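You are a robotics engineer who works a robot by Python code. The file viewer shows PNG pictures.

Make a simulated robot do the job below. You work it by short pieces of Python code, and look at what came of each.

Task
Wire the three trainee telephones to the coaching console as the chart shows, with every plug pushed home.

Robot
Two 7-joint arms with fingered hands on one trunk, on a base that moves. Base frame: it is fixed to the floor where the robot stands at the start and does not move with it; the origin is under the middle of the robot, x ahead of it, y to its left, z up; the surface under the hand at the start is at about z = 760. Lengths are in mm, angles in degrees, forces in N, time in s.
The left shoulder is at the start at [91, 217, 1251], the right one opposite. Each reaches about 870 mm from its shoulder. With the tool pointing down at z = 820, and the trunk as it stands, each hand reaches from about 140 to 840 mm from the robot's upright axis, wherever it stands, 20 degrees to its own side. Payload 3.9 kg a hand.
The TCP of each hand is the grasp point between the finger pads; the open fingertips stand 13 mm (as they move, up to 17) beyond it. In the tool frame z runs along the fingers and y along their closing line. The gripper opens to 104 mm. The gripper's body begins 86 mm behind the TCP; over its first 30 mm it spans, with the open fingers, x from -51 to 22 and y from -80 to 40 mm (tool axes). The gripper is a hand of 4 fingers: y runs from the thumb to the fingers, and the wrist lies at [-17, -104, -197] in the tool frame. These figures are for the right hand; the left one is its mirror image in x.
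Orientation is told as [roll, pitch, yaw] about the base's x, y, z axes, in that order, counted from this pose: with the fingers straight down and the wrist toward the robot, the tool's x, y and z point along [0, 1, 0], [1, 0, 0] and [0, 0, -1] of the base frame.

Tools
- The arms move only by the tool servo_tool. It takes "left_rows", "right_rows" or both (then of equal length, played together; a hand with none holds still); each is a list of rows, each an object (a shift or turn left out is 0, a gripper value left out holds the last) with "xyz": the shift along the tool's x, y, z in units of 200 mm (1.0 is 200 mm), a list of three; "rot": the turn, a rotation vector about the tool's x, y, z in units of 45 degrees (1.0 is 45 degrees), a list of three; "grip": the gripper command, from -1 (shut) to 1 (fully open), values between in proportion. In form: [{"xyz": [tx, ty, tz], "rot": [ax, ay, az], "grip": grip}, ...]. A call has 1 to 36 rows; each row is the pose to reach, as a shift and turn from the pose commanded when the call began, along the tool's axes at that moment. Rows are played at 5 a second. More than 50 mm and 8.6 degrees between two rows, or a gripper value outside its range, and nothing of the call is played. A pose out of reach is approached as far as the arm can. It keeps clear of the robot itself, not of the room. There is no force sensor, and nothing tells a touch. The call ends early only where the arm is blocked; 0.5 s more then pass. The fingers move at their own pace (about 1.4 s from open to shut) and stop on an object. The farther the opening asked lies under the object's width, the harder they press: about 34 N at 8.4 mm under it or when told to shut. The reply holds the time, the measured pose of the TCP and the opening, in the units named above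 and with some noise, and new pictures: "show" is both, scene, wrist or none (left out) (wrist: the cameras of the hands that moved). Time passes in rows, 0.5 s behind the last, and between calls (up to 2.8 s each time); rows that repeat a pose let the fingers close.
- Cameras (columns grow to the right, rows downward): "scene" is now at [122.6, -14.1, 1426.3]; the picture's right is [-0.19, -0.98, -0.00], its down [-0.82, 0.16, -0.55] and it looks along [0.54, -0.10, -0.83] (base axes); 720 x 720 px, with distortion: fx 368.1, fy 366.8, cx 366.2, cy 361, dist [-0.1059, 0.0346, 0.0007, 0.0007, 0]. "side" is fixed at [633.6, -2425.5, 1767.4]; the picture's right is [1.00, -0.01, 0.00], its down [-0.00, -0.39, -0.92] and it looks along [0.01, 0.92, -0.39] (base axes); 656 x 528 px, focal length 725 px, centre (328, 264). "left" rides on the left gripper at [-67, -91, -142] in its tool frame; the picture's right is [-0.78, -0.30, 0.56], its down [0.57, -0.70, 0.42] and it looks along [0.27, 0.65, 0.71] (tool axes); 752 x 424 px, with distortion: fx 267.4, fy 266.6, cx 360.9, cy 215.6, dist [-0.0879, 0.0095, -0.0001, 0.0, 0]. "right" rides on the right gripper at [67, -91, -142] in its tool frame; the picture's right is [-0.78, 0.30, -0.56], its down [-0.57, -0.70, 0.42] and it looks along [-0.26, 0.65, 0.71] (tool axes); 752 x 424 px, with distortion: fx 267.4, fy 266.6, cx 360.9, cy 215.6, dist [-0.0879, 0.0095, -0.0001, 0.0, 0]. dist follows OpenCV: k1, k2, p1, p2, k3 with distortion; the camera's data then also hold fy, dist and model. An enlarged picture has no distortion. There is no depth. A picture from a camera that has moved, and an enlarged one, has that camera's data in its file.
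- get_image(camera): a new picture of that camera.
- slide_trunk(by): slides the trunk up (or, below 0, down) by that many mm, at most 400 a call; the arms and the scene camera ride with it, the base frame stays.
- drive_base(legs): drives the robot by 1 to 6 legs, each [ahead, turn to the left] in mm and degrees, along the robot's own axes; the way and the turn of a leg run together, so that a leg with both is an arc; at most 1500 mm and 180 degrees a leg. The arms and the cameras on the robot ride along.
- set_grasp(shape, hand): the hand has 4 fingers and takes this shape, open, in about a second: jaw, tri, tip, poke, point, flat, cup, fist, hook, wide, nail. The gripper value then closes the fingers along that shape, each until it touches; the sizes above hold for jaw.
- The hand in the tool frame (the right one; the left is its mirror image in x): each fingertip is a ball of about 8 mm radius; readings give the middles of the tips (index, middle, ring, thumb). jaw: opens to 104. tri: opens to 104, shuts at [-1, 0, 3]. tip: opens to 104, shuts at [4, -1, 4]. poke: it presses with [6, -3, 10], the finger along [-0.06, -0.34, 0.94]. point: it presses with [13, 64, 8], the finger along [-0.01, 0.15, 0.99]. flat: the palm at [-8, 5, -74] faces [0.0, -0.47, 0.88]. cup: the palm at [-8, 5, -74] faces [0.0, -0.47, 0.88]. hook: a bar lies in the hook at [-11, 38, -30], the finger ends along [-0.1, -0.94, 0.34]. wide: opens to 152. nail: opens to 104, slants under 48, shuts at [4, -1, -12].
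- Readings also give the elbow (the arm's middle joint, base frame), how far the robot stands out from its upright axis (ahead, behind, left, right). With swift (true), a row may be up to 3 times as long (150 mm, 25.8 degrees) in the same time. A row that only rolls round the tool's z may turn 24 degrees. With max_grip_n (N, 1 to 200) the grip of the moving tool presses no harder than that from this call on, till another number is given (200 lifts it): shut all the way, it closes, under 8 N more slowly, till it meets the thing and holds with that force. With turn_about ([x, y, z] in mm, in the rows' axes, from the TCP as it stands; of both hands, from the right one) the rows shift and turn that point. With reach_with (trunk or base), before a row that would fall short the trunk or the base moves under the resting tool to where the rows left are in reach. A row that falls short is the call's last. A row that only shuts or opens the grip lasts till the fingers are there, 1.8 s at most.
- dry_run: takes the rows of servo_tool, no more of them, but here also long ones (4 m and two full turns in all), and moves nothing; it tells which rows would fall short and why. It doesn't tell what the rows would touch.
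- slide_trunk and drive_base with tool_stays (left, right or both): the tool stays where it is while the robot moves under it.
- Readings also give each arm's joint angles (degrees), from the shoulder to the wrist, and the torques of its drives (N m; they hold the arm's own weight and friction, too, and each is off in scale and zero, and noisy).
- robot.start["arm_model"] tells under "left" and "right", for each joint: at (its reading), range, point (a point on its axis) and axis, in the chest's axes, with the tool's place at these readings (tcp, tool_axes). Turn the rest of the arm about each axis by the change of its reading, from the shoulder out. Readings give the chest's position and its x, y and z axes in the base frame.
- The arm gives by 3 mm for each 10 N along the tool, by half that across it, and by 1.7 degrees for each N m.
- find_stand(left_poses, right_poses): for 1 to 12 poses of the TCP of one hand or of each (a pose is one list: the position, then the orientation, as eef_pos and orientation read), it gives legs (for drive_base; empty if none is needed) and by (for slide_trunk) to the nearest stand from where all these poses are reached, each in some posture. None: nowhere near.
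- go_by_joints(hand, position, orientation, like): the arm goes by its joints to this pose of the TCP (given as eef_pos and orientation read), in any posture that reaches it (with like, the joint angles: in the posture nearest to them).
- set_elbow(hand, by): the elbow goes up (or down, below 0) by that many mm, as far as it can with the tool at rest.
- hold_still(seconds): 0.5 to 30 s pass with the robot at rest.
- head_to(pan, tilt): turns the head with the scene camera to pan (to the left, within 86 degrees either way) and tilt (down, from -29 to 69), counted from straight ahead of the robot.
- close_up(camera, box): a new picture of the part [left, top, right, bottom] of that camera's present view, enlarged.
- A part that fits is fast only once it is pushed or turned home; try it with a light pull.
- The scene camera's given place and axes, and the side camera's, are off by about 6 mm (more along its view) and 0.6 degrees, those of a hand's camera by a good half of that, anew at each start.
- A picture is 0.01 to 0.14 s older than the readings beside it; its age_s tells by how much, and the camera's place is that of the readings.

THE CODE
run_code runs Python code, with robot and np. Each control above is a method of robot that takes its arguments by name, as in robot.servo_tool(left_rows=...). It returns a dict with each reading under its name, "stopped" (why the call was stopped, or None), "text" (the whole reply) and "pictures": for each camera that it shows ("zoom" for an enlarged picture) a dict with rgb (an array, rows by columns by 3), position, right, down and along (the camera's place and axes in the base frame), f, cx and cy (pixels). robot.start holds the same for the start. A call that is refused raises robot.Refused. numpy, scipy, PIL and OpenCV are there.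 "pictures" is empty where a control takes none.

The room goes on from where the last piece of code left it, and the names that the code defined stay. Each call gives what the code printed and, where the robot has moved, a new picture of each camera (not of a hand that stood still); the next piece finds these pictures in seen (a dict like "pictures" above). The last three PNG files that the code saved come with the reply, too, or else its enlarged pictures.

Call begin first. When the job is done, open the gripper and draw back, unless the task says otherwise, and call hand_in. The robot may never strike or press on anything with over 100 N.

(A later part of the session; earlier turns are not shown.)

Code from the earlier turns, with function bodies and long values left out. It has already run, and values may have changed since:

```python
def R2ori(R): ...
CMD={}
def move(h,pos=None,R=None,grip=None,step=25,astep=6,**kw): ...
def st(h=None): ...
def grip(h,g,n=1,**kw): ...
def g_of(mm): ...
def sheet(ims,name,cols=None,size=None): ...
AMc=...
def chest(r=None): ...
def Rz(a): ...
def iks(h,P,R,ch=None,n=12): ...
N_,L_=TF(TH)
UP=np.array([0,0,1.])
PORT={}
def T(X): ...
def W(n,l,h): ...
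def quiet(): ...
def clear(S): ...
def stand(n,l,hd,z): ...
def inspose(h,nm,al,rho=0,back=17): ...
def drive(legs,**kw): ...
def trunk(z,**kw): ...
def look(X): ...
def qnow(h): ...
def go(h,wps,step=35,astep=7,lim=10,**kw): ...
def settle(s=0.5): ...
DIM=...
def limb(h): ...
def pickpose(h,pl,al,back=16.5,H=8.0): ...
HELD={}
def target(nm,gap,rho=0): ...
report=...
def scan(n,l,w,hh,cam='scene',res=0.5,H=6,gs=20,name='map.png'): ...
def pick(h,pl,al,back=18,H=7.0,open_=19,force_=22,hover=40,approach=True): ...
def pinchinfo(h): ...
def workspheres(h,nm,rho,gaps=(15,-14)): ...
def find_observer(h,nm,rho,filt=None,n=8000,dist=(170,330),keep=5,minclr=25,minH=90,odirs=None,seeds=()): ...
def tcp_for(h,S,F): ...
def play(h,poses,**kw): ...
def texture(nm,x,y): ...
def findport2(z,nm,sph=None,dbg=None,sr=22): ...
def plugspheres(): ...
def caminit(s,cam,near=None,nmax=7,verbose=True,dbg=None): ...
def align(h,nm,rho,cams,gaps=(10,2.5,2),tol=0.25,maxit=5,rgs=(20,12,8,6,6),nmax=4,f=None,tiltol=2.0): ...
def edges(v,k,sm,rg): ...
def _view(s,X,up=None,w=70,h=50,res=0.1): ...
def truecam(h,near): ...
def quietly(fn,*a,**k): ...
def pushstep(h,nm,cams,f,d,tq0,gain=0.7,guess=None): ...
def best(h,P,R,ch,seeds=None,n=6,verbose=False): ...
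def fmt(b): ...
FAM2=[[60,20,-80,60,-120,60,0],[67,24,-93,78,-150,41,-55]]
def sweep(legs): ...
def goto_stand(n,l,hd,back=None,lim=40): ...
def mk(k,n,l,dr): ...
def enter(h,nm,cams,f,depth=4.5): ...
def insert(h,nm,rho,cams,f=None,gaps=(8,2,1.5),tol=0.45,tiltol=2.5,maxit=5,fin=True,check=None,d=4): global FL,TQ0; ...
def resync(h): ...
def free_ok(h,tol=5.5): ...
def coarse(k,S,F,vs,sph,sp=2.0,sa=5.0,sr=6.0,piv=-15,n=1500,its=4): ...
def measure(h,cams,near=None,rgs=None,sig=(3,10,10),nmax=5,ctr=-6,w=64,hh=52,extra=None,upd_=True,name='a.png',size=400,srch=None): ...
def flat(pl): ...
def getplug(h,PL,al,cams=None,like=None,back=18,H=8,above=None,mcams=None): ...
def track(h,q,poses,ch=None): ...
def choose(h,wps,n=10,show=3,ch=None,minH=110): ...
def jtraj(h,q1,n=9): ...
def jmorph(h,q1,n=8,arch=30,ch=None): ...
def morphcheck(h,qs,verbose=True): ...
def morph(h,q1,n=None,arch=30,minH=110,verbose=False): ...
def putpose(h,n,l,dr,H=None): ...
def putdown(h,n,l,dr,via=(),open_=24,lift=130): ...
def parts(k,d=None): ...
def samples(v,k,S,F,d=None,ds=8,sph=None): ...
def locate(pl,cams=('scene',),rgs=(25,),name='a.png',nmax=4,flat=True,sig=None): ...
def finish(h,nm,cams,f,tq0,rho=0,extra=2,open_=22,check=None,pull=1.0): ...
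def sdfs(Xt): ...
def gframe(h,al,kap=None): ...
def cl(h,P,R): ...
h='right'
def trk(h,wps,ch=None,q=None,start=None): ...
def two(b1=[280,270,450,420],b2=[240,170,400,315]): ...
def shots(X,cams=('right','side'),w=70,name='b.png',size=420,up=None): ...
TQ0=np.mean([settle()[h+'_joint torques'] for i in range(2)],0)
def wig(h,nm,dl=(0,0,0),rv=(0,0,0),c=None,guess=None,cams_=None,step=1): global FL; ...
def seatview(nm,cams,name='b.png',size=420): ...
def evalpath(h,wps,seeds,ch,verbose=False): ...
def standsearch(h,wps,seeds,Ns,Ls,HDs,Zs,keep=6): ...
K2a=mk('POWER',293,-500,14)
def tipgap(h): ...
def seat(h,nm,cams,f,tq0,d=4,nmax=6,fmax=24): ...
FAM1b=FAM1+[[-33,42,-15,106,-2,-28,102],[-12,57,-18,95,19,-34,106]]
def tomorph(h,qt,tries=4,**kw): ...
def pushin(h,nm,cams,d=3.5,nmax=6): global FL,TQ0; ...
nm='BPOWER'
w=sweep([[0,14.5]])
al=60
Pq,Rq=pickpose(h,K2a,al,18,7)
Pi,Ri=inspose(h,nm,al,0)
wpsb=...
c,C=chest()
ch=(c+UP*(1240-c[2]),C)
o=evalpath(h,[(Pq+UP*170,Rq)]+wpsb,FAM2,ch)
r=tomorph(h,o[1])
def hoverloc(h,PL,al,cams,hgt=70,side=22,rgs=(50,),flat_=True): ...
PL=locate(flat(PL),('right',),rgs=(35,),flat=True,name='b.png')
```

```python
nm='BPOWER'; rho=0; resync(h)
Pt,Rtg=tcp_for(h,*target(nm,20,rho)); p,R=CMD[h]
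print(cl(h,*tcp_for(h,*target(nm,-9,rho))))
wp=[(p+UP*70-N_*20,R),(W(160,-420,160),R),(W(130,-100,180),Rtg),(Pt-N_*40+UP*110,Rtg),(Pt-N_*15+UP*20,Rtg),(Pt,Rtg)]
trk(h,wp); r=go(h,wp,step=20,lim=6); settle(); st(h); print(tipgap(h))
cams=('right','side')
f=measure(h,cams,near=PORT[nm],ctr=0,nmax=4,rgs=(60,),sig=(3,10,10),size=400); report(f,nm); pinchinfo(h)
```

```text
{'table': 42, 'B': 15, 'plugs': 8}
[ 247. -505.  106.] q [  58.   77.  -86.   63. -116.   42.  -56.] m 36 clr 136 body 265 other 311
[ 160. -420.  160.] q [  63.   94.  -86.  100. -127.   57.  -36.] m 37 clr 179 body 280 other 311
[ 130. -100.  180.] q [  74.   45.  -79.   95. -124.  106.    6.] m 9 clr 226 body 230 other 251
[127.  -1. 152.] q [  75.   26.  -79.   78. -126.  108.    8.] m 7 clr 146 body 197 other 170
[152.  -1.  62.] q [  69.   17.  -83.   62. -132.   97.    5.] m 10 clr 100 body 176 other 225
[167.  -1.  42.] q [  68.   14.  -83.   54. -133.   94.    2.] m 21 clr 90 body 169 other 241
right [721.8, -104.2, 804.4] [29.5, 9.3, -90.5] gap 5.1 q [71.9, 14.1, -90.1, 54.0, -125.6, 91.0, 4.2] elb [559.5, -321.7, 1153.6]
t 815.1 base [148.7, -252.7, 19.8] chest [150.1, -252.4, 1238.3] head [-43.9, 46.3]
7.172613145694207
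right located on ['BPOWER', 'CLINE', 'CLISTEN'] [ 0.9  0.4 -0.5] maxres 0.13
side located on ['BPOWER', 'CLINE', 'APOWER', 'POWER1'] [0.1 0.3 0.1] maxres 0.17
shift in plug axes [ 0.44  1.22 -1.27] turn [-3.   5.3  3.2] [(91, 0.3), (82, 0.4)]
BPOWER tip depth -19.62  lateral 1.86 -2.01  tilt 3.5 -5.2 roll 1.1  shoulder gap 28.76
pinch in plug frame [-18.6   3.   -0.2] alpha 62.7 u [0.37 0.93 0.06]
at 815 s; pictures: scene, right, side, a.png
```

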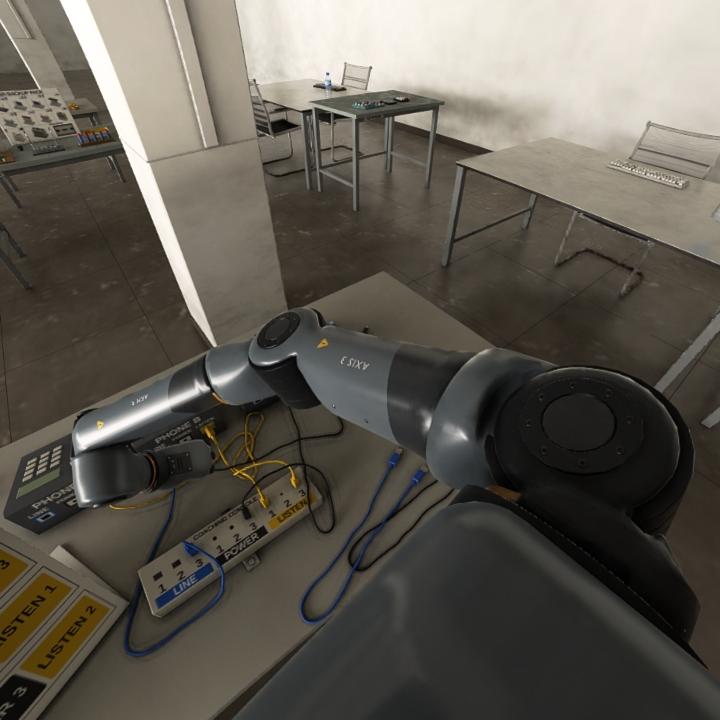

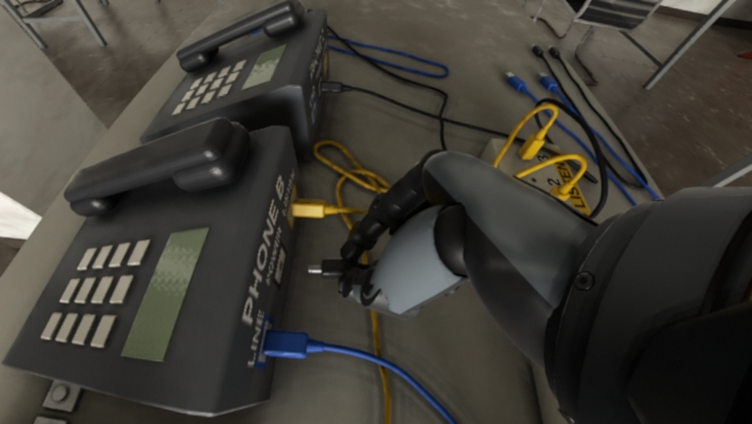

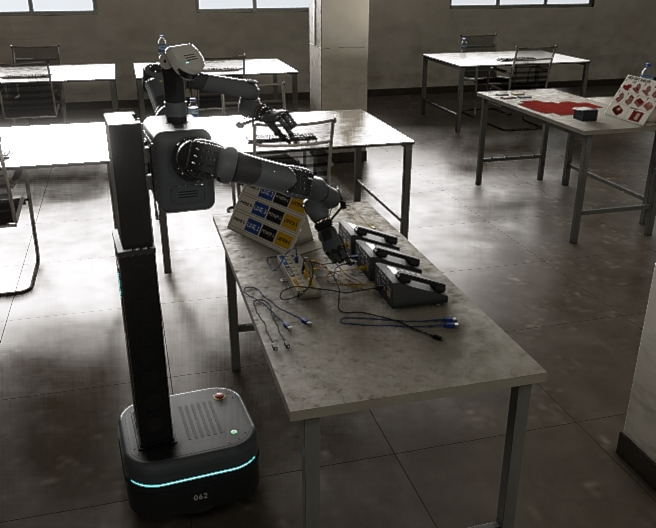

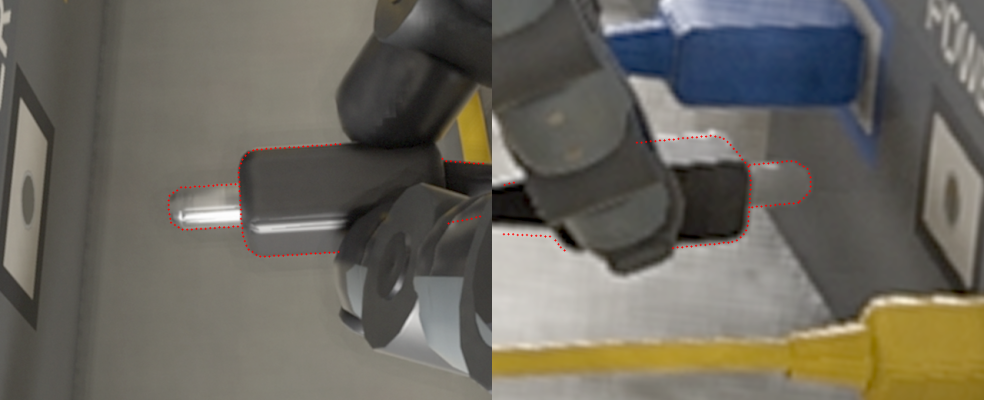

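```python
resync(h); print(cl(h,*tcp_for(h,*target(nm,-9,rho))))
FL=align(h,nm,rho,cams,gaps=(8,2,1.5),tol=0.5,maxit=6); ia=list(FL['ims'])
if np.hypot(*FL['e'][1:])<0.9 and pushin(h,nm,cams):
    g=finish(h,nm,cams,FL,TQ0,rho,extra=1.5,open_=20); sheet(ia+g['ims'],'a.png',size=260)
```

```text
{'table': 45, 'B': 14, 'plugs': 11}
[3, 4] [-0.69 -0.24  0.6 ] turn [-0.5  0.4 -1.1] [(77, 0.4), (70, 0.3)] | BPOWER tip depth -8.69  lateral -0.42 0.53  tilt -1.1 -0.4 roll 0.3  shoulder gap 17.89
[1, 4] [ 0.42 -0.09 -0.87] turn [-0.5 -0.1 -0.1] [(76, 0.4), (71, 0.4)] | BPOWER tip depth -1.59  lateral -0.11 -0.86  tilt -1.2 -0.4 roll -0.1  shoulder gap 10.79
[1, 4] [-0.54 -0.24  0.11] turn [-0.1 -0.1 -0.2] [(76, 0.4), (69, 0.5)] | BPOWER tip depth -2.05  lateral -0.26 0.14  tilt -1.4 -0.2 roll -0.3  shoulder gap 11.25
enter F [ 3.4 -0.7 -1.5] | BPOWER tip depth 1.96  lateral 0.23 -0.27  tilt -3.6 -3.9 roll 0.1  shoulder gap 7.20 | lag 2.5 tcp off [-1.4  1.   1.7] tips [[8.2, 8.5, 4.0], [-1.8, -11.2, 2.4]] 4.8 [(63, 0.3), (60, 0.4)]
push 3.5 lat [-1.4 -1.5] F [ 7.4 -1.2 -2.7] | BPOWER tip depth 3.99  lateral 0.16 -0.52  tilt -1.6 -1.2 roll 0.3  shoulder gap 5.20 | lag 4.0 tcp off [-3.8  0.9  0.7] tips [[7.4, 8.8, 5.3], [-1.8, -11.0, 1.9]] 4.7 [(57, 0.3), (54, 0.5)]
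push 3.5 lat [-0.6 -0.4] F [12.5 -2.7 -3.5] | BPOWER tip depth 5.92  lateral 0.50 -0.02  tilt -0.4 -1.3 roll 0.8  shoulder gap 3.28 | lag 5.6 tcp off [-3.7  1.6  0.6] tips [[7.6, 10.2, 5.0], [-0.4, -10.1, 2.6]] 4.8 [(52, 0.3), (50, 0.5)]
push 3.5 lat [-0.1 -0.4] F [12.3 -2.8 -2.6] | BPOWER tip depth 8.79  lateral 0.58 1.31  tilt -0.6 0.5 roll -0.8  shoulder gap 0.41 | lag 6.2 tcp off [-4.6  0.2  1.1] tips [[8.2, 9.2, 4.1], [-1.3, -11.3, 2.0]] 5.3 [(38, 0.2), (48, 0.4)]
pressed 14.9 N, pulled -2.0 N
BPOWER tip depth 9.36  lateral 0.17 0.98  tilt -0.1 1.7 roll 0.5  shoulder gap -0.17
[(88, 0.2), (89, 0.7)]
at 839 s; pictures: scene, right, side, a.png
```

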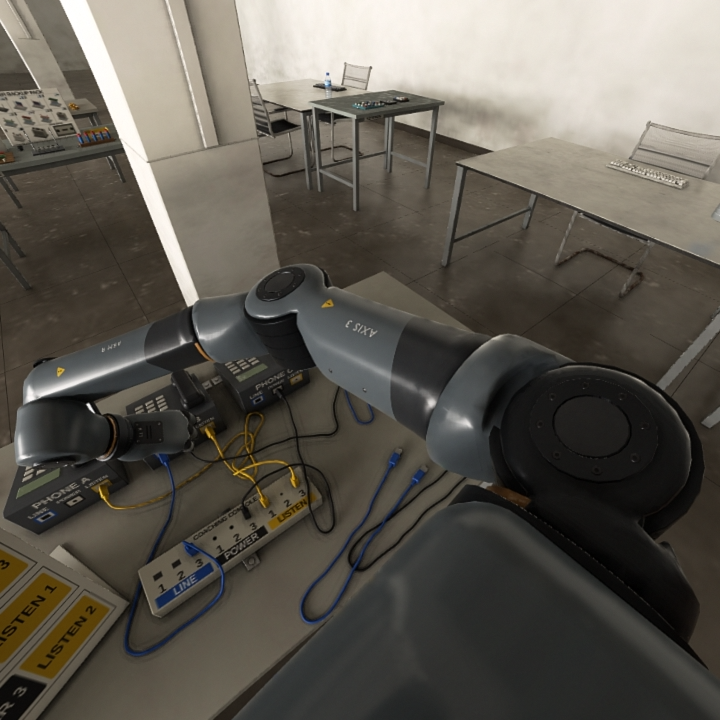

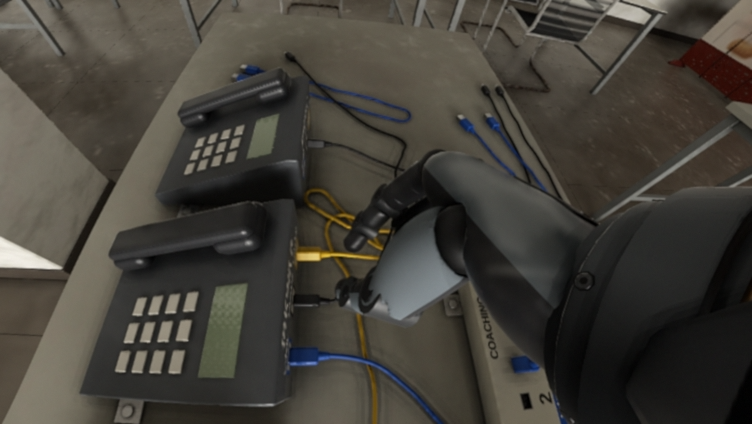

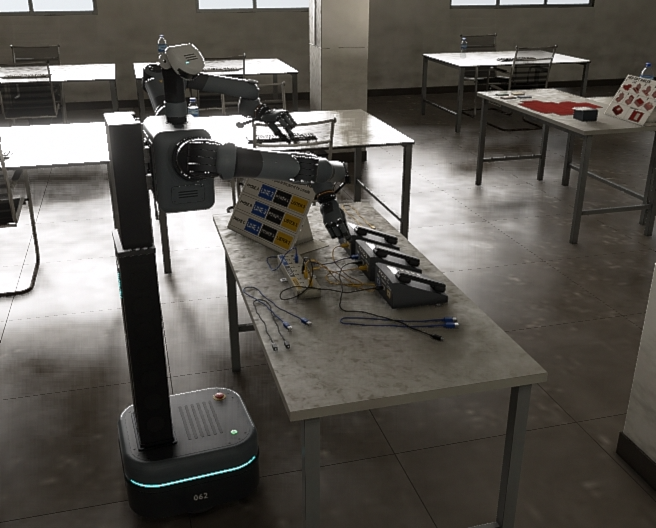

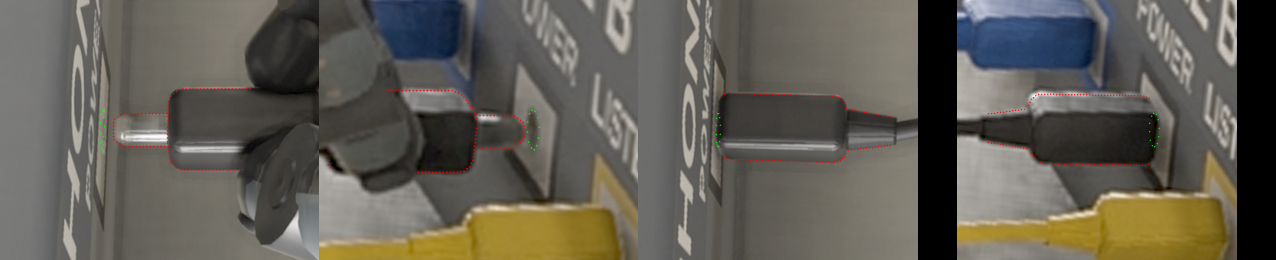

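```python
p,R=CMD[h]; go(h,[(p+UP*70-N_*10,R),(W(130,-150,230),Rz(15)@R)]); settle()
trunk(1320); st(h)
im=scan(220,-450,380,320,cam='side',res=0.5,gs=20)
```

```text
right [728.1, -258.9, 1071.7] [26.3, 8.0, -81.0] gap 21.4 q [91.9, 60.7, -95.7, 105.4, -111.3, 93.7, -4.4] elb [579.2, -505.5, 1391.6]
t 842.8 base [148.7, -252.7, 19.8] chest [151.0, -251.7, 1315.5] head [-43.9, 46.3]
at 843 s; pictures: scene, right, left, side, map.png
```

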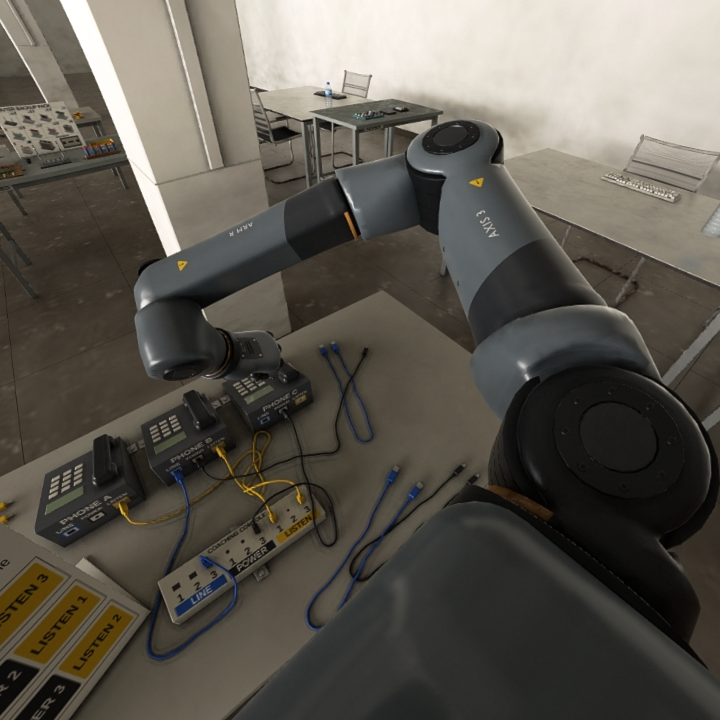

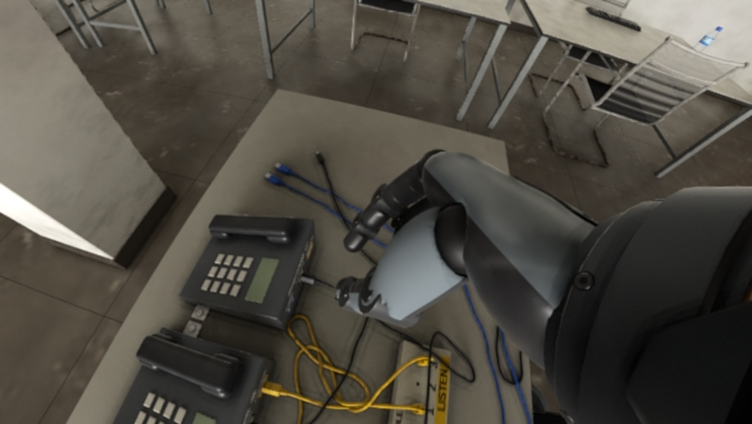

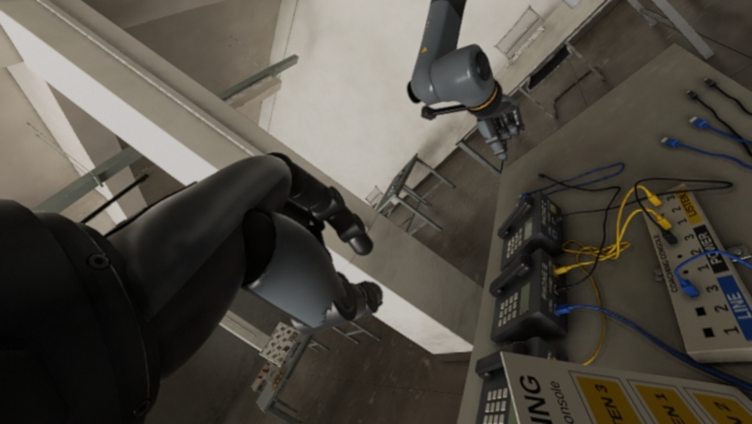

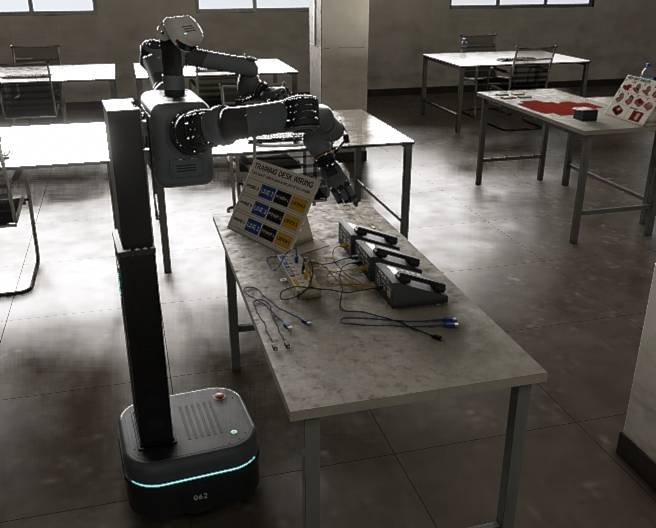

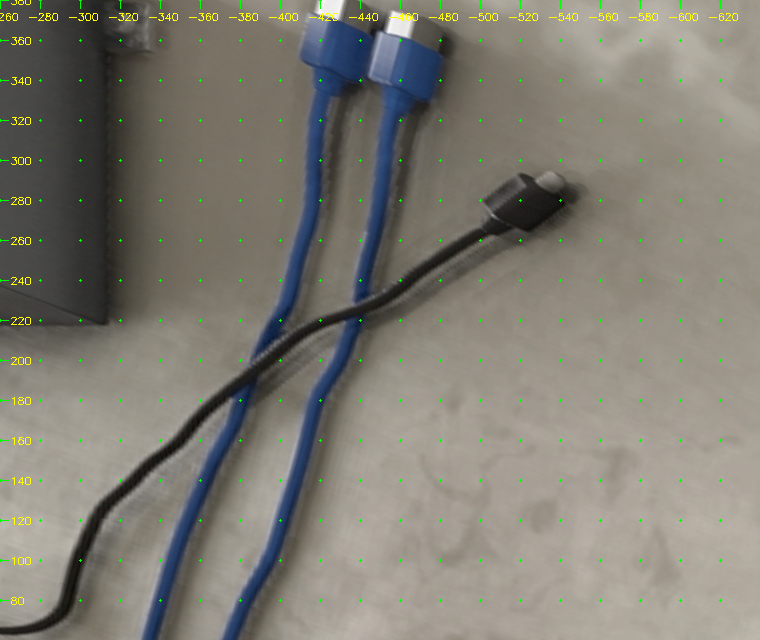

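```python
PL=locate(mk('POWER',286,-531,-52),('scene','right','side'),rgs=(60,),flat=False,name='a.png')
nm='POWER2'; Pi,Ri=inspose(h,nm,56,0); c,C=chest()
FAM2b=FAM2+[[80,50,-100,70,-120,80,0],qnow(h)]
for al in (58,75,90):
    Pp,Rp=pickpose(h,PL,al,18 if al<80 else 13,7); print(al,cl(h,Pp,Rp))
    Pd,Rd=pickpose(h,mk('POWER',120,-470,50),al,18,7)
    w1=[(Pp+UP*100,Rp),(Pp,Rp),(Pp+UP*60,Rp),(Pd+UP*60,Rd),(Pd,Rd)]
    for z in (1200,1260,1320):
        for nmf,fam in (('1',FAM1b),('2',FAM2b)):
            o=evalpath(h,w1,fam,(c+UP*(z-c[2]),C)); print(z,nmf,'sc %.0f'%o[0],None if o[1] is None else (o[1].round().tolist(),o[2].round().tolist()),'m %.0f clr %.0f body %.0f'%o[3:6])
```

```text
plug at [ 286.1 -532.4    5.9] dir -52.8 pitch 0.1 roll -2.5 [(103, 0.5), (104, 0.4), (117, 0.6)]
58 {'table': 7, 'C': 57}
1200 1 sc -99 None m 0 clr 0 body 0
1200 2 sc -99 None m 0 clr 0 body 0
1260 1 sc -99 None m 0 clr 0 body 0
1260 2 sc -99 None m 0 clr 0 body 0
1320 1 sc -99 None m 0 clr 0 body 0
1320 2 sc -99 None m 0 clr 0 body 0
75 {'table': 10}
1200 1 sc -99 None m 0 clr 0 body 0
1200 2 sc -99 None m 0 clr 0 body 0
1260 1 sc -99 None m 0 clr 0 body 0
1260 2 sc -99 None m 0 clr 0 body 0
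1320 1 sc -99 None m 0 clr 0 body 0
1320 2 sc -99 None m 0 clr 0 body 0
90 {'table': 12}
1200 1 sc -99 None m 0 clr 0 body 0
1200 2 sc -99 None m 0 clr 0 body 0
1260 1 sc -99 None m 0 clr 0 body 0
1260 2 sc -99 None m 0 clr 0 body 0
1320 1 sc -99 None m 0 clr 0 body 0
1320 2 sc -99 None m 0 clr 0 body 0
at 843 s; pictures: a.png
```

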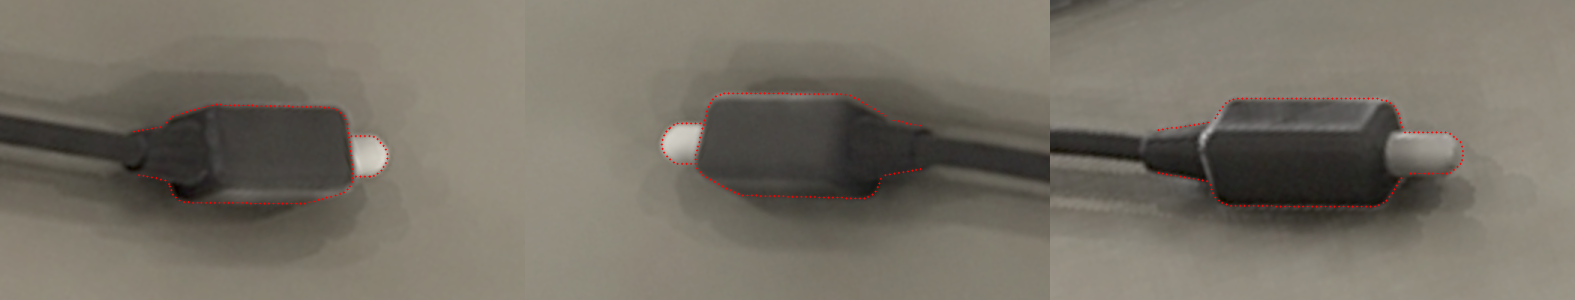

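```python
for al in (-90,-110):
  Pp,Rp=pickpose(h,PL,al,12,7); print(al,cl(h,Pp,Rp),R2ori(Rp).round())
  for dr in (0,20,40):
    Pd,Rd=pickpose(h,mk('POWER',130,-470,dr),al,12,7)
    w1=[(Pp+UP*100,Rp),(Pp,Rp),(Pp+UP*60,Rp),(Pd+UP*60,Rd),(Pd,Rd)]
    for z in (1240,1320):
        seeds=FAM1b+FAM2b+[s[0] for s in iks(h,Pp+UP*100,Rp,(c+UP*(z-c[2]),C),8)]
        o=evalpath(h,w1,seeds,(c+UP*(z-c[2]),C)); print(dr,z,'sc %.0f'%o[0],None if o[1] is None else (o[1].round().tolist(),o[2].round().tolist()),'m %.0f clr %.0f body %.0f'%o[3:6])
for dr in (0,15,30):
    Pp,Rp=pickpose(h,mk('POWER',130,-470,dr),56,18,7); Rm=pickpose(h,mk('POWER',0,0,80),45,18,7)[1]
    wps2=[(Pp+UP*150,Rp),(Pp,Rp),(Pp+UP*150,Rp),(W(140,-200,230),Rm),(W(110,40,220),Ri),(Pi+UP*100+N_*30,Ri),(Pi+UP*30,Ri),(Pi-UP*10,Ri)]
    o=evalpath(h,wps2,FAM1b,chest()); print('then',dr,'sc %.0f'%o[0],None if o[1] is None else (o[1].round().tolist(),o[2].round().tolist()),'m %.0f clr %.0f body %.0f'%o[3:6])
quiet()
```

```text
-90 {'table': 12} [ 0.  0. 34.]
0 1240 sc -99 None m 0 clr 0 body 0
0 1320 sc -99 None m 0 clr 0 body 0
20 1240 sc -99 None m 0 clr 0 body 0
20 1320 sc -99 None m 0 clr 0 body 0
40 1240 sc -99 None m 0 clr 0 body 0
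40 1320 sc -99 None m 0 clr 0 body 0
-110 {'table': 10} [19.  6. 35.]
0 1240 sc -99 None m 0 clr 0 body 0
0 1320 sc -99 None m 0 clr 0 body 0
20 1240 sc -99 None m 0 clr 0 body 0
20 1320 sc -99 None m 0 clr 0 body 0
40 1240 sc -99 None m 0 clr 0 body 0
40 1320 sc -99 None m 0 clr 0 body 0
then 0 sc -2 ([-2.0, 8.0, 14.0, 99.0, -24.0, -76.0, 112.0], [-32.0, -3.0, -23.0, 88.0, -65.0, 19.0, -11.0]) m 20 clr 54 body -14
then 15 sc 22 ([-11.0, 27.0, 6.0, 104.0, -4.0, -69.0, 111.0], [-4.0, 36.0, -55.0, 89.0, -111.0, -21.0, 82.0]) m 22 clr 56 body 97
then 30 sc 22 ([-17.0, 45.0, 1.0, 104.0, 13.0, -56.0, 109.0], [4.0, 40.0, -65.0, 89.0, -99.0, -29.0, 78.0]) m 22 clr 53 body 106
at 843 s; pictures: n.png
```

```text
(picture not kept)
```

```python
c,C=chest()
for al in (-55,-65,-75):
  Pp,Rp=pickpose(h,PL,al,13,7); print(al,cl(h,Pp,Rp),R2ori(Rp).round())
  for dr in (20,35):
    Pd,Rd=pickpose(h,mk('POWER',140,-470,dr),al,13,7)
    w1=[(Pp+UP*100,Rp),(Pp,Rp),(Pp+UP*60,Rp),(Pd+UP*60,Rd),(Pd,Rd)]
    for z in (1200,1260):
        ch=(c+UP*(z-c[2]),C); seeds=FAM1b+FAM2b+[s[0] for s in iks(h,Pp+UP*100,Rp,ch,8)]
        o=evalpath(h,w1,seeds,ch); print(dr,z,'sc %.0f'%o[0],None if o[1] is None else (o[1].round().tolist(),o[2].round().tolist()),'m %.0f clr %.0f body %.0f'%o[3:6])
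quiet()
```

```text
-55 {'table': 10} [-34. -10.  37.]
20 1200 sc 34 ([15.0, 43.0, 1.0, 76.0, 31.0, -39.0, -27.0], [13.0, 55.0, 1.0, 53.0, 111.0, -81.0, -136.0]) m 34 clr 105 body 188
20 1260 sc 5 ([38.0, 9.0, 55.0, 64.0, 10.0, -47.0, -80.0], [32.0, 42.0, 31.0, 20.0, 70.0, -91.0, -154.0]) m 5 clr 107 body 120
35 1200 sc -14 ([20.0, 29.0, 19.0, 75.0, 24.0, -47.0, -45.0], [28.0, 50.0, 8.0, 34.0, 93.0, -101.0, -150.0]) m -14 clr 113 body 152
35 1260 sc -45 ([26.0, 19.0, 31.0, 66.0, 20.0, -42.0, -61.0], [25.0, 46.0, 9.0, 34.0, 92.0, -98.0, -153.0]) m -45 clr 112 body 131
-65 {'table': 11} [-24.  -8.  36.]
20 1200 sc 30 ([33.0, 76.0, -51.0, 74.0, 61.0, -21.0, -0.0], [23.0, 66.0, -29.0, 50.0, 129.0, -75.0, -132.0]) m 30 clr 119 body 256
20 1260 sc 5 ([21.0, 53.0, -17.0, 63.0, 52.0, -32.0, -25.0], [34.0, 48.0, -10.0, 20.0, 102.0, -84.0, -144.0]) m 5 clr 127 body 208
35 1200 sc -8 ([38.0, 79.0, -61.0, 74.0, 61.0, -17.0, 5.0], [37.0, 54.0, -17.0, 26.0, 104.0, -97.0, -146.0]) m -8 clr 113 body 242
35 1260 sc -40 ([21.0, 42.0, -0.0, 62.0, 44.0, -39.0, -36.0], [32.0, 48.0, -4.0, 27.0, 91.0, -96.0, -149.0]) m -40 clr 133 body 195
-75 {'table': 12} [-14.  -5.  35.]
20 1200 sc 30 ([42.0, 75.0, -56.0, 65.0, 92.0, -29.0, -23.0], [31.0, 64.0, -35.0, 46.0, 123.0, -79.0, -123.0]) m 30 clr 141 body 250
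20 1260 sc -33 ([41.0, 26.0, 43.0, 46.0, 20.0, -59.0, -63.0], [41.0, 45.0, -4.0, 13.0, 83.0, -87.0, -138.0]) m -33 clr 145 body 184
35 1200 sc -10 ([28.0, 60.0, -17.0, 63.0, 68.0, -45.0, -29.0], [39.0, 52.0, -16.0, 28.0, 94.0, -98.0, -138.0]) m -10 clr 147 body 228
35 1260 sc -43 ([41.0, 26.0, 42.0, 46.0, 21.0, -58.0, -62.0], [45.0, 45.0, -16.0, 11.0, 88.0, -95.0, -148.0]) m -43 clr 145 body 184
at 843 s; pictures: n.png
```

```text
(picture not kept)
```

```python
al=-65; Pp,Rp=pickpose(h,PL,al,13,7); Pd,Rd=pickpose(h,mk('POWER',135,-465,25),al,13,7)
w1=[(Pp+UP*150,Rp),(Pp,Rp),(Pp+UP*60,Rp),(Pd+UP*60,Rd),(Pd,Rd)]
ch=(c+UP*(1200-c[2]),C); seeds=[[33,76,-51,74,61,-21,0],[15,43,1,76,31,-39,-27],[25,60,-25,75,45,-30,-15]]
o=evalpath(h,w1,seeds,ch); print(o[0],o[1].round(),o[2].round())
r=tomorph(h,o[1])
if r is not None:
    S=limb('left'); S[:,2]-=120; print(clear(S)[:2]); trunk(1200); st(h)
    go(h,[(Pp+UP*60,Rp)]); settle(); st(h)
    PL2=locate(flat(PL),('right','scene'),rgs=(25,),flat=True,name='a.png')
```

```text
31.35350927615832 [ 34.  81. -49.  79.  65. -26.  -2.] [  25.   65.  -29.   47.  127.  -80. -135.]
morph 8 env,other,body,H [176. 307. 239. 277.]
right [965.2, -580.8, 1043.1] [-24.0, -7.8, 35.6] gap 21.4 q [32.9, 80.9, -47.2, 78.7, 65.0, -26.0, -2.5] elb [483.4, -655.5, 1288.9]
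t 851.9 base [148.7, -252.7, 19.8] chest [150.0, -253.0, 1318.7] head [-43.9, 46.3]
(np.float64(108.29657201291444), 'chart')
right [967.1, -580.9, 924.6] [-24.1, -7.8, 35.7] gap 21.4 q [32.8, 80.7, -47.1, 78.6, 64.6, -26.0, -2.5] elb [484.4, -656.5, 1169.2]
t 854.0 base [148.7, -252.7, 19.8] chest [148.9, -252.1, 1202.1] head [-43.9, 46.3]
right [966.9, -581.6, 830.9] [-23.5, -7.4, 35.6] gap 21.4 q [31.0, 69.8, -49.7, 67.3, 60.5, -19.0, -4.4] elb [496.2, -632.1, 1117.9]
t 855.5 base [148.7, -252.7, 19.8] chest [149.6, -251.8, 1201.2] head [-43.9, 46.3]
plug at [ 285.6 -532.7    5.8] dir -52.3 pitch -0.7 roll 0.5 [(108, 0.5), (98, 0.4)]
at 855 s; pictures: scene, right, left, side, a.png
```

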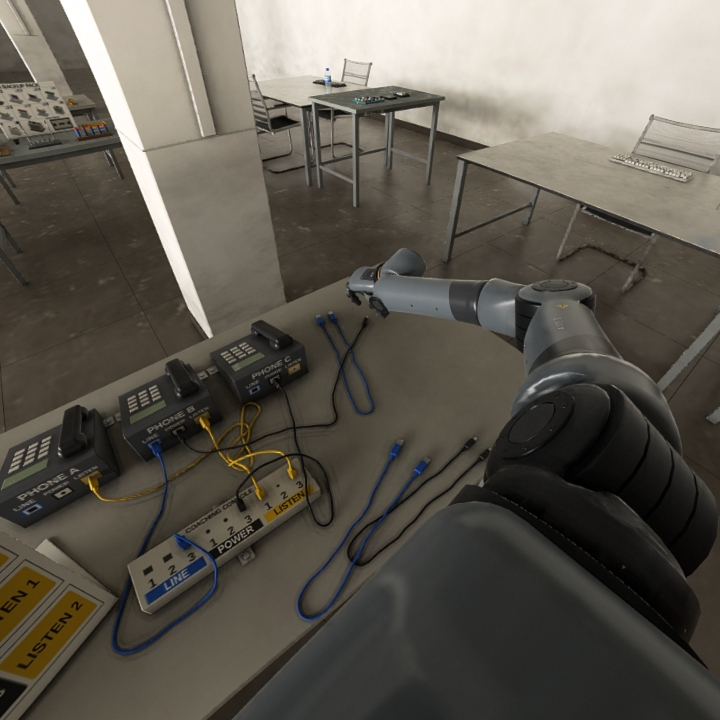

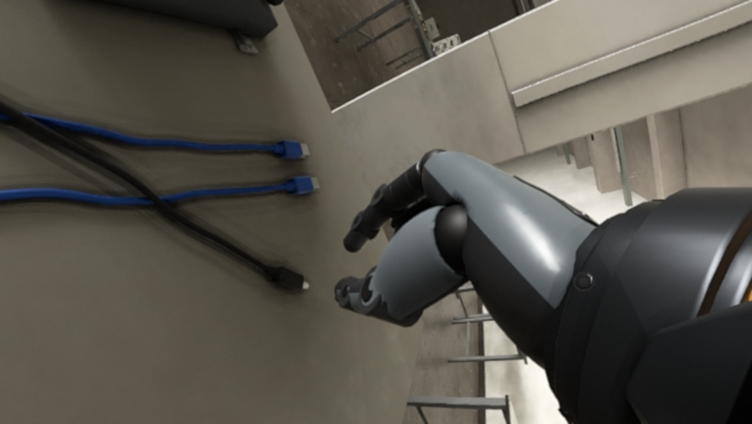

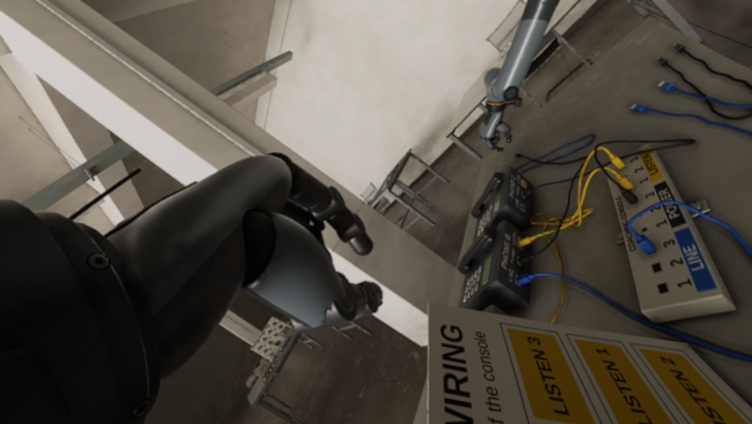

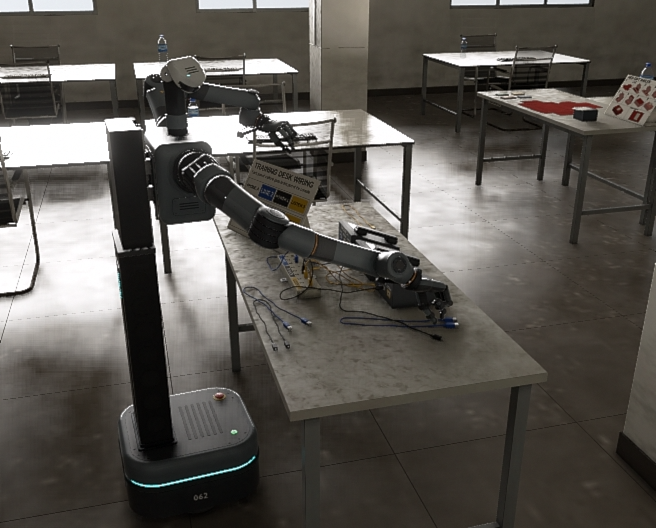

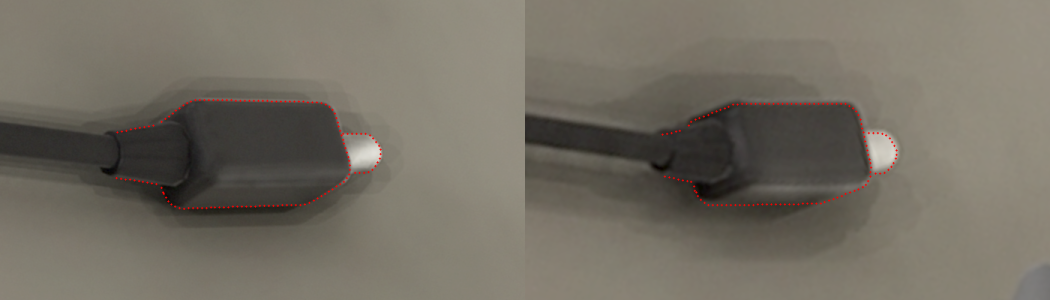

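```python
def relay(h,PL,al,n,l,dr,back=13,lift=40,via=(),H=7,above=120):
    k=PL['k']
    if not pick(h,PL,al,back=back,H=H,force_=18): return None
    if tipgap(h)<3: print('nothing held'); return None
    Pd,Rd=pickpose(h,mk(k,n,l,dr),al,back,H+2.5); p,R=CMD[h]
    r=go(h,[(p+UP*(lift-30),R)]+list(via)+[(Pd+UP*lift,Rd),(Pd+UP*12,Rd)],step=15,astep=5,lim=5)
    if r is None or r.get('bad'): return None
    print('held',tipgap(h)); move(h,Pd,Rd,step=3); settle(); grip(h,g_of(24+DIM[k][2]-12),3); HELD[h]=None
    move(h,Pd+UP*30,Rd,step=8); go(h,[(Pd+UP*above,Rd)]); settle(); return mk(k,n,l,dr)
PL=relay(h,PL2,al,135,-465,25); st(h)
im=scan(100,-380,380,320,cam='scene',res=0.5,gs=20)
```

```text
tcp error [-0.5 -0.9 -1.5]
at table: off [-0.7  1.1  2.1] [[7.8, 16.1, 4.4], [-1.8, -16.9, 2.9]]
closed: off [ 0.2 -0.5  1.7] [[7.5, 9.6, 4.1], [-3.9, -9.9, 2.0]] 6.6
lifted [[8.0, 10.6, 3.2], [-1.1, -12.0, 3.4]] 8.1
held 6.210357943986402
right [800.3, -567.2, 897.7] [-23.7, -7.8, 113.5] gap 23.5 q [16.8, 79.8, -18.8, 67.9, 132.7, -80.7, -121.1] elb [454.5, -674.8, 1153.8]
t 875.6 base [148.7, -252.7, 19.8] chest [149.9, -252.5, 1199.8] head [-43.9, 46.3]
at 876 s; pictures: scene, right, side, map.png
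```

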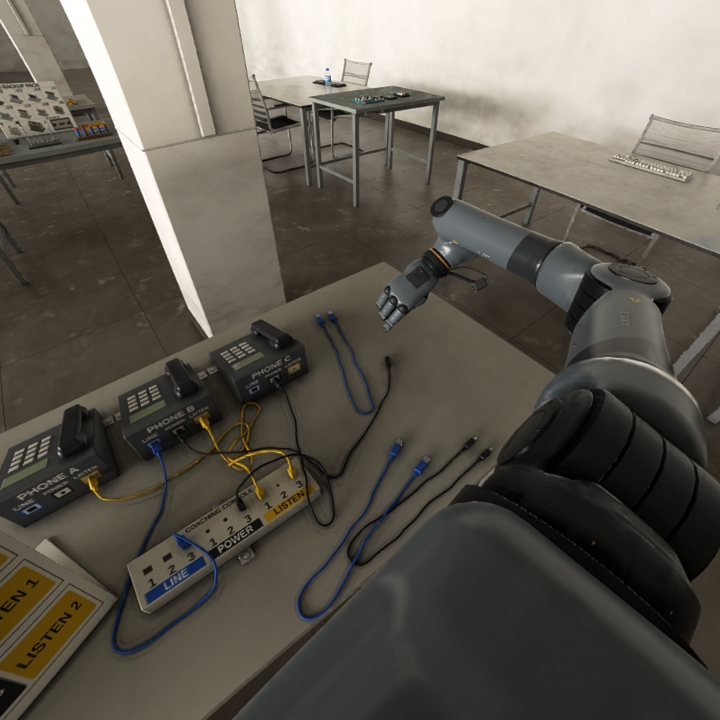

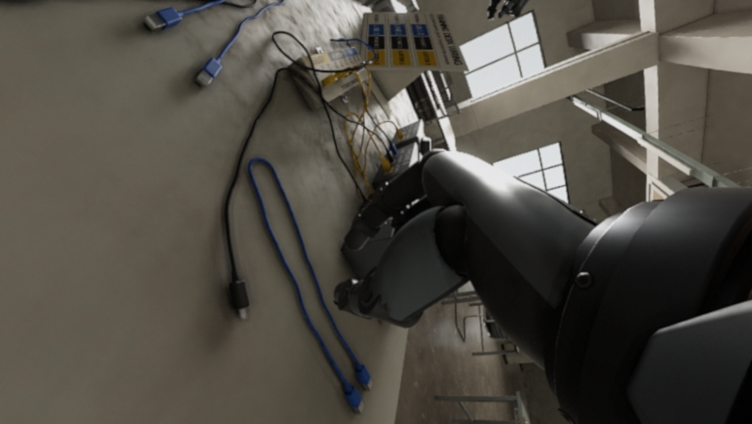

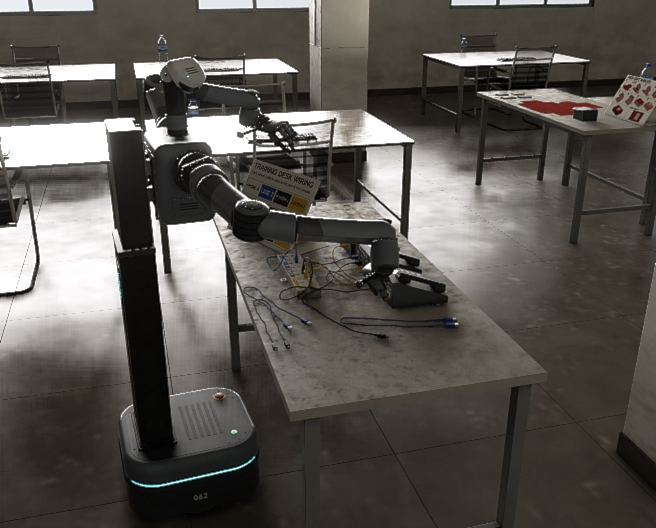

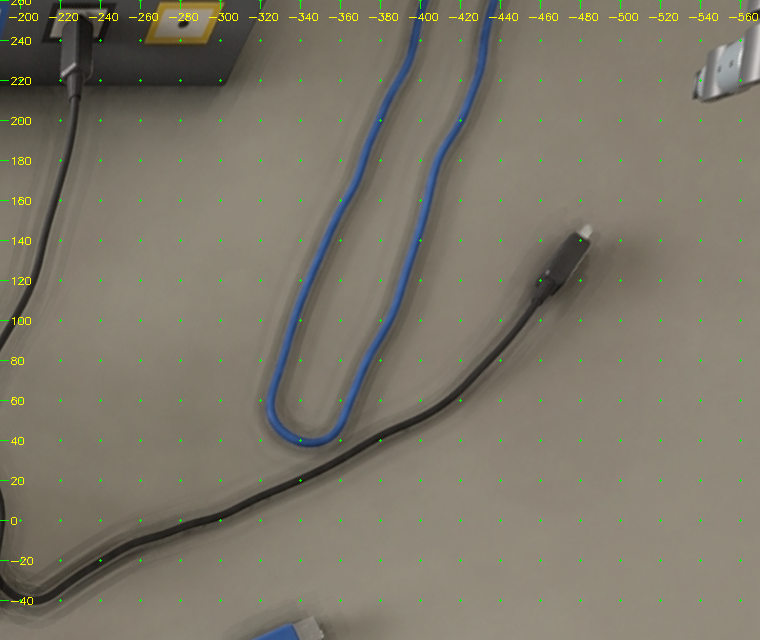

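```python
two([150,380,350,560],[260,230,400,345])
PL=locate(mk('POWER',139,-480,-35),('scene','right','side'),rgs=(60,),flat=False,name='c.png')
c,C=chest(); p0=T(c)
Pp,Rp=pickpose(h,PL,56,18,7); Rm=pickpose(h,mk('POWER',0,0,70),50,18,7)[1]
for hd in (5,-5,-15,-25):
  for z in (1260,1320):
    ch=stand(-425,2,hd,z)
    wps2=[(Pp+UP*150,Rp),(Pp,Rp),(Pp+UP*150,Rp),(W(160,-250,240),Rm),(W(130,0,240),Rz(-25)@Ri),(Pi+UP*100+N_*30,Ri),(Pi+UP*30,Ri),(Pi-UP*10,Ri)]
    o=evalpath(h,wps2,FAM1b+[[-2,8,14,99,-24,-76,112],[10,10,10,90,-40,-90,120]],ch); print(hd,z,'sc %.0f'%o[0],None if o[1] is None else (o[1].round().tolist(),o[2].round().tolist()),'m %.0f clr %.0f body %.0f'%o[3:6])
print(AMc[h]['rng'])
```

```text
plug at [ 137.4 -478.7    6. ] dir -35.4 pitch -0.3 roll 2.4 [(103, 0.4), (134, 0.5), (124, 0.4)]
5 1260 sc -1 ([24.0, -6.0, 32.0, 86.0, -55.0, -93.0, 129.0], [-32.0, 8.0, -30.0, 100.0, -70.0, 9.0, 5.0]) m 10 clr 43 body -11
5 1320 sc -9 ([22.0, -7.0, 33.0, 79.0, -55.0, -86.0, 135.0], [-33.0, -7.0, -20.0, 86.0, -70.0, 23.0, -9.0]) m 9 clr 53 body -28
-5 1260 sc -1 ([28.0, -7.0, 20.0, 77.0, -53.0, -94.0, 134.0], [-20.0, 14.0, -42.0, 96.0, -67.0, 3.0, 9.0]) m 10 clr 41 body -12
-5 1320 sc -1 ([26.0, -6.0, 19.0, 70.0, -52.0, -88.0, 141.0], [-27.0, -5.0, -26.0, 81.0, -74.0, 22.0, -5.0]) m 9 clr 50 body -11
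-15 1260 sc 3 ([34.0, -8.0, 9.0, 66.0, -49.0, -95.0, 140.0], [-8.0, 17.0, -53.0, 91.0, -63.0, 0.0, 11.0]) m 11 clr 40 body -5
-15 1320 sc -23 ([32.0, -7.0, 7.0, 58.0, -47.0, -89.0, 147.0], [19.0, 27.0, -76.0, 78.0, -107.0, -20.0, 86.0]) m -23 clr 60 body 12
-25 1260 sc -5 ([42.0, -9.0, -4.0, 53.0, -40.0, -95.0, 147.0], [0.0, 14.0, -59.0, 84.0, -78.0, 4.0, 29.0]) m -5 clr 35 body 28
-25 1320 sc -63 ([42.0, -10.0, -2.0, 42.0, -42.0, -86.0, 153.0], [54.0, 13.0, -120.0, 71.0, -72.0, -43.0, 93.0]) m -63 clr 66 body 84
[[ -66.  170.]
 [ -23.  147.]
 [-147.  147.]
 [   2.  144.]
 [-164.  164.]
 [-115.  115.]
 [-172.  172.]]
at 876 s; pictures: a.png, b.png, c.png
```

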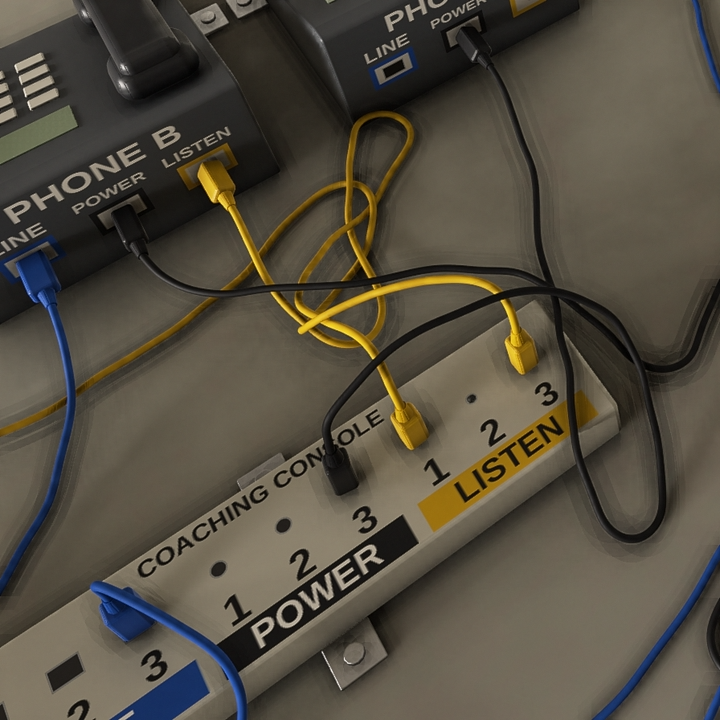

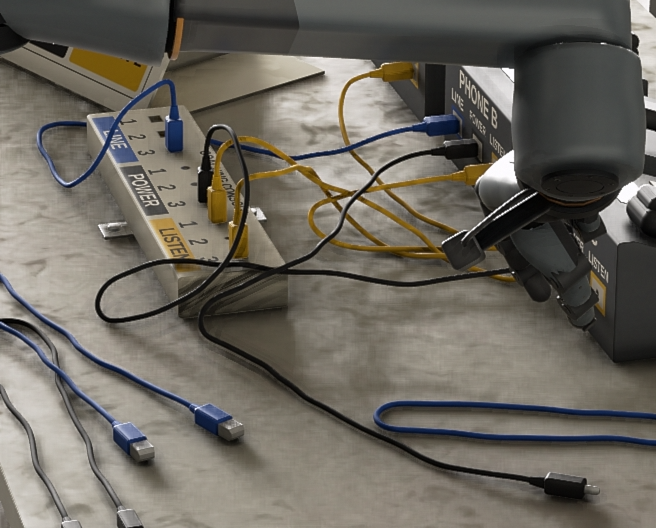

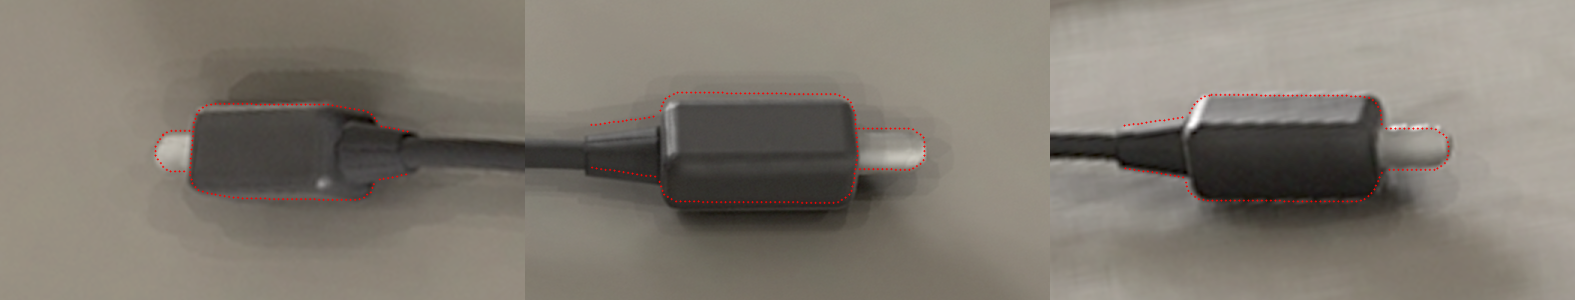

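```python
p,R=CMD[h]; go(h,[(p+UP*80,R)]); trunk(1300)
Pp,Rp=pickpose(h,PL,56,18,7)
w1=[(Pp+UP*180,Rp),(Pp,Rp),(Pp+UP*150,Rp),(W(160,-300,240),Rm)]
seeds=FAM1b+[[-2,8,14,99,-24,-76,112],[10,10,10,90,-40,-90,120],[22,-7,33,79,-55,-86,135]]
o=evalpath(h,w1,seeds,chest()); print(o[0],o[1].round(),o[2].round(),o[3:])
r=tomorph(h,o[1])
if r is not None:
    PL2=hoverloc(h,PL,56,('right',),rgs=(35,)); st(h)
```

```text
2.7507645753148893 [ 23.  -6.  31.  85. -54. -92. 130.] [  7.   5.  21. 114.  20. -83.  42.] (np.float64(11.910518827124394), np.float64(88.59517894897073), np.float64(-4.4984708493702215))
morph 11 env,other,body,H [173. 313.  33. 185.]
right [793.8, -565.6, 948.8] [32.9, 10.3, -125.8] gap 23.5 q [20.2, -1.9, 25.5, 85.6, -48.9, -95.3, 133.1] elb [408.4, -392.1, 1036.2]
t 890.1 base [148.7, -252.7, 19.8] chest [149.0, -252.2, 1300.5] head [-43.9, 46.3]
plug at [ 137.  -479.5    6. ] dir -34.5 pitch 0.0 roll 1.7 [(121, 0.5)]
right [795.5, -543.5, 839.4] [32.4, 9.6, -125.8] gap 23.5 q [17.7, -0.9, 21.4, 69.1, -46.3, -85.5, 147.9] elb [401.3, -400.5, 1031.9]
t 891.8 base [148.7, -252.7, 19.8] chest [149.4, -252.1, 1300.3] head [-43.9, 46.3]
at 892 s; pictures: scene, right, left, side, a.png
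```

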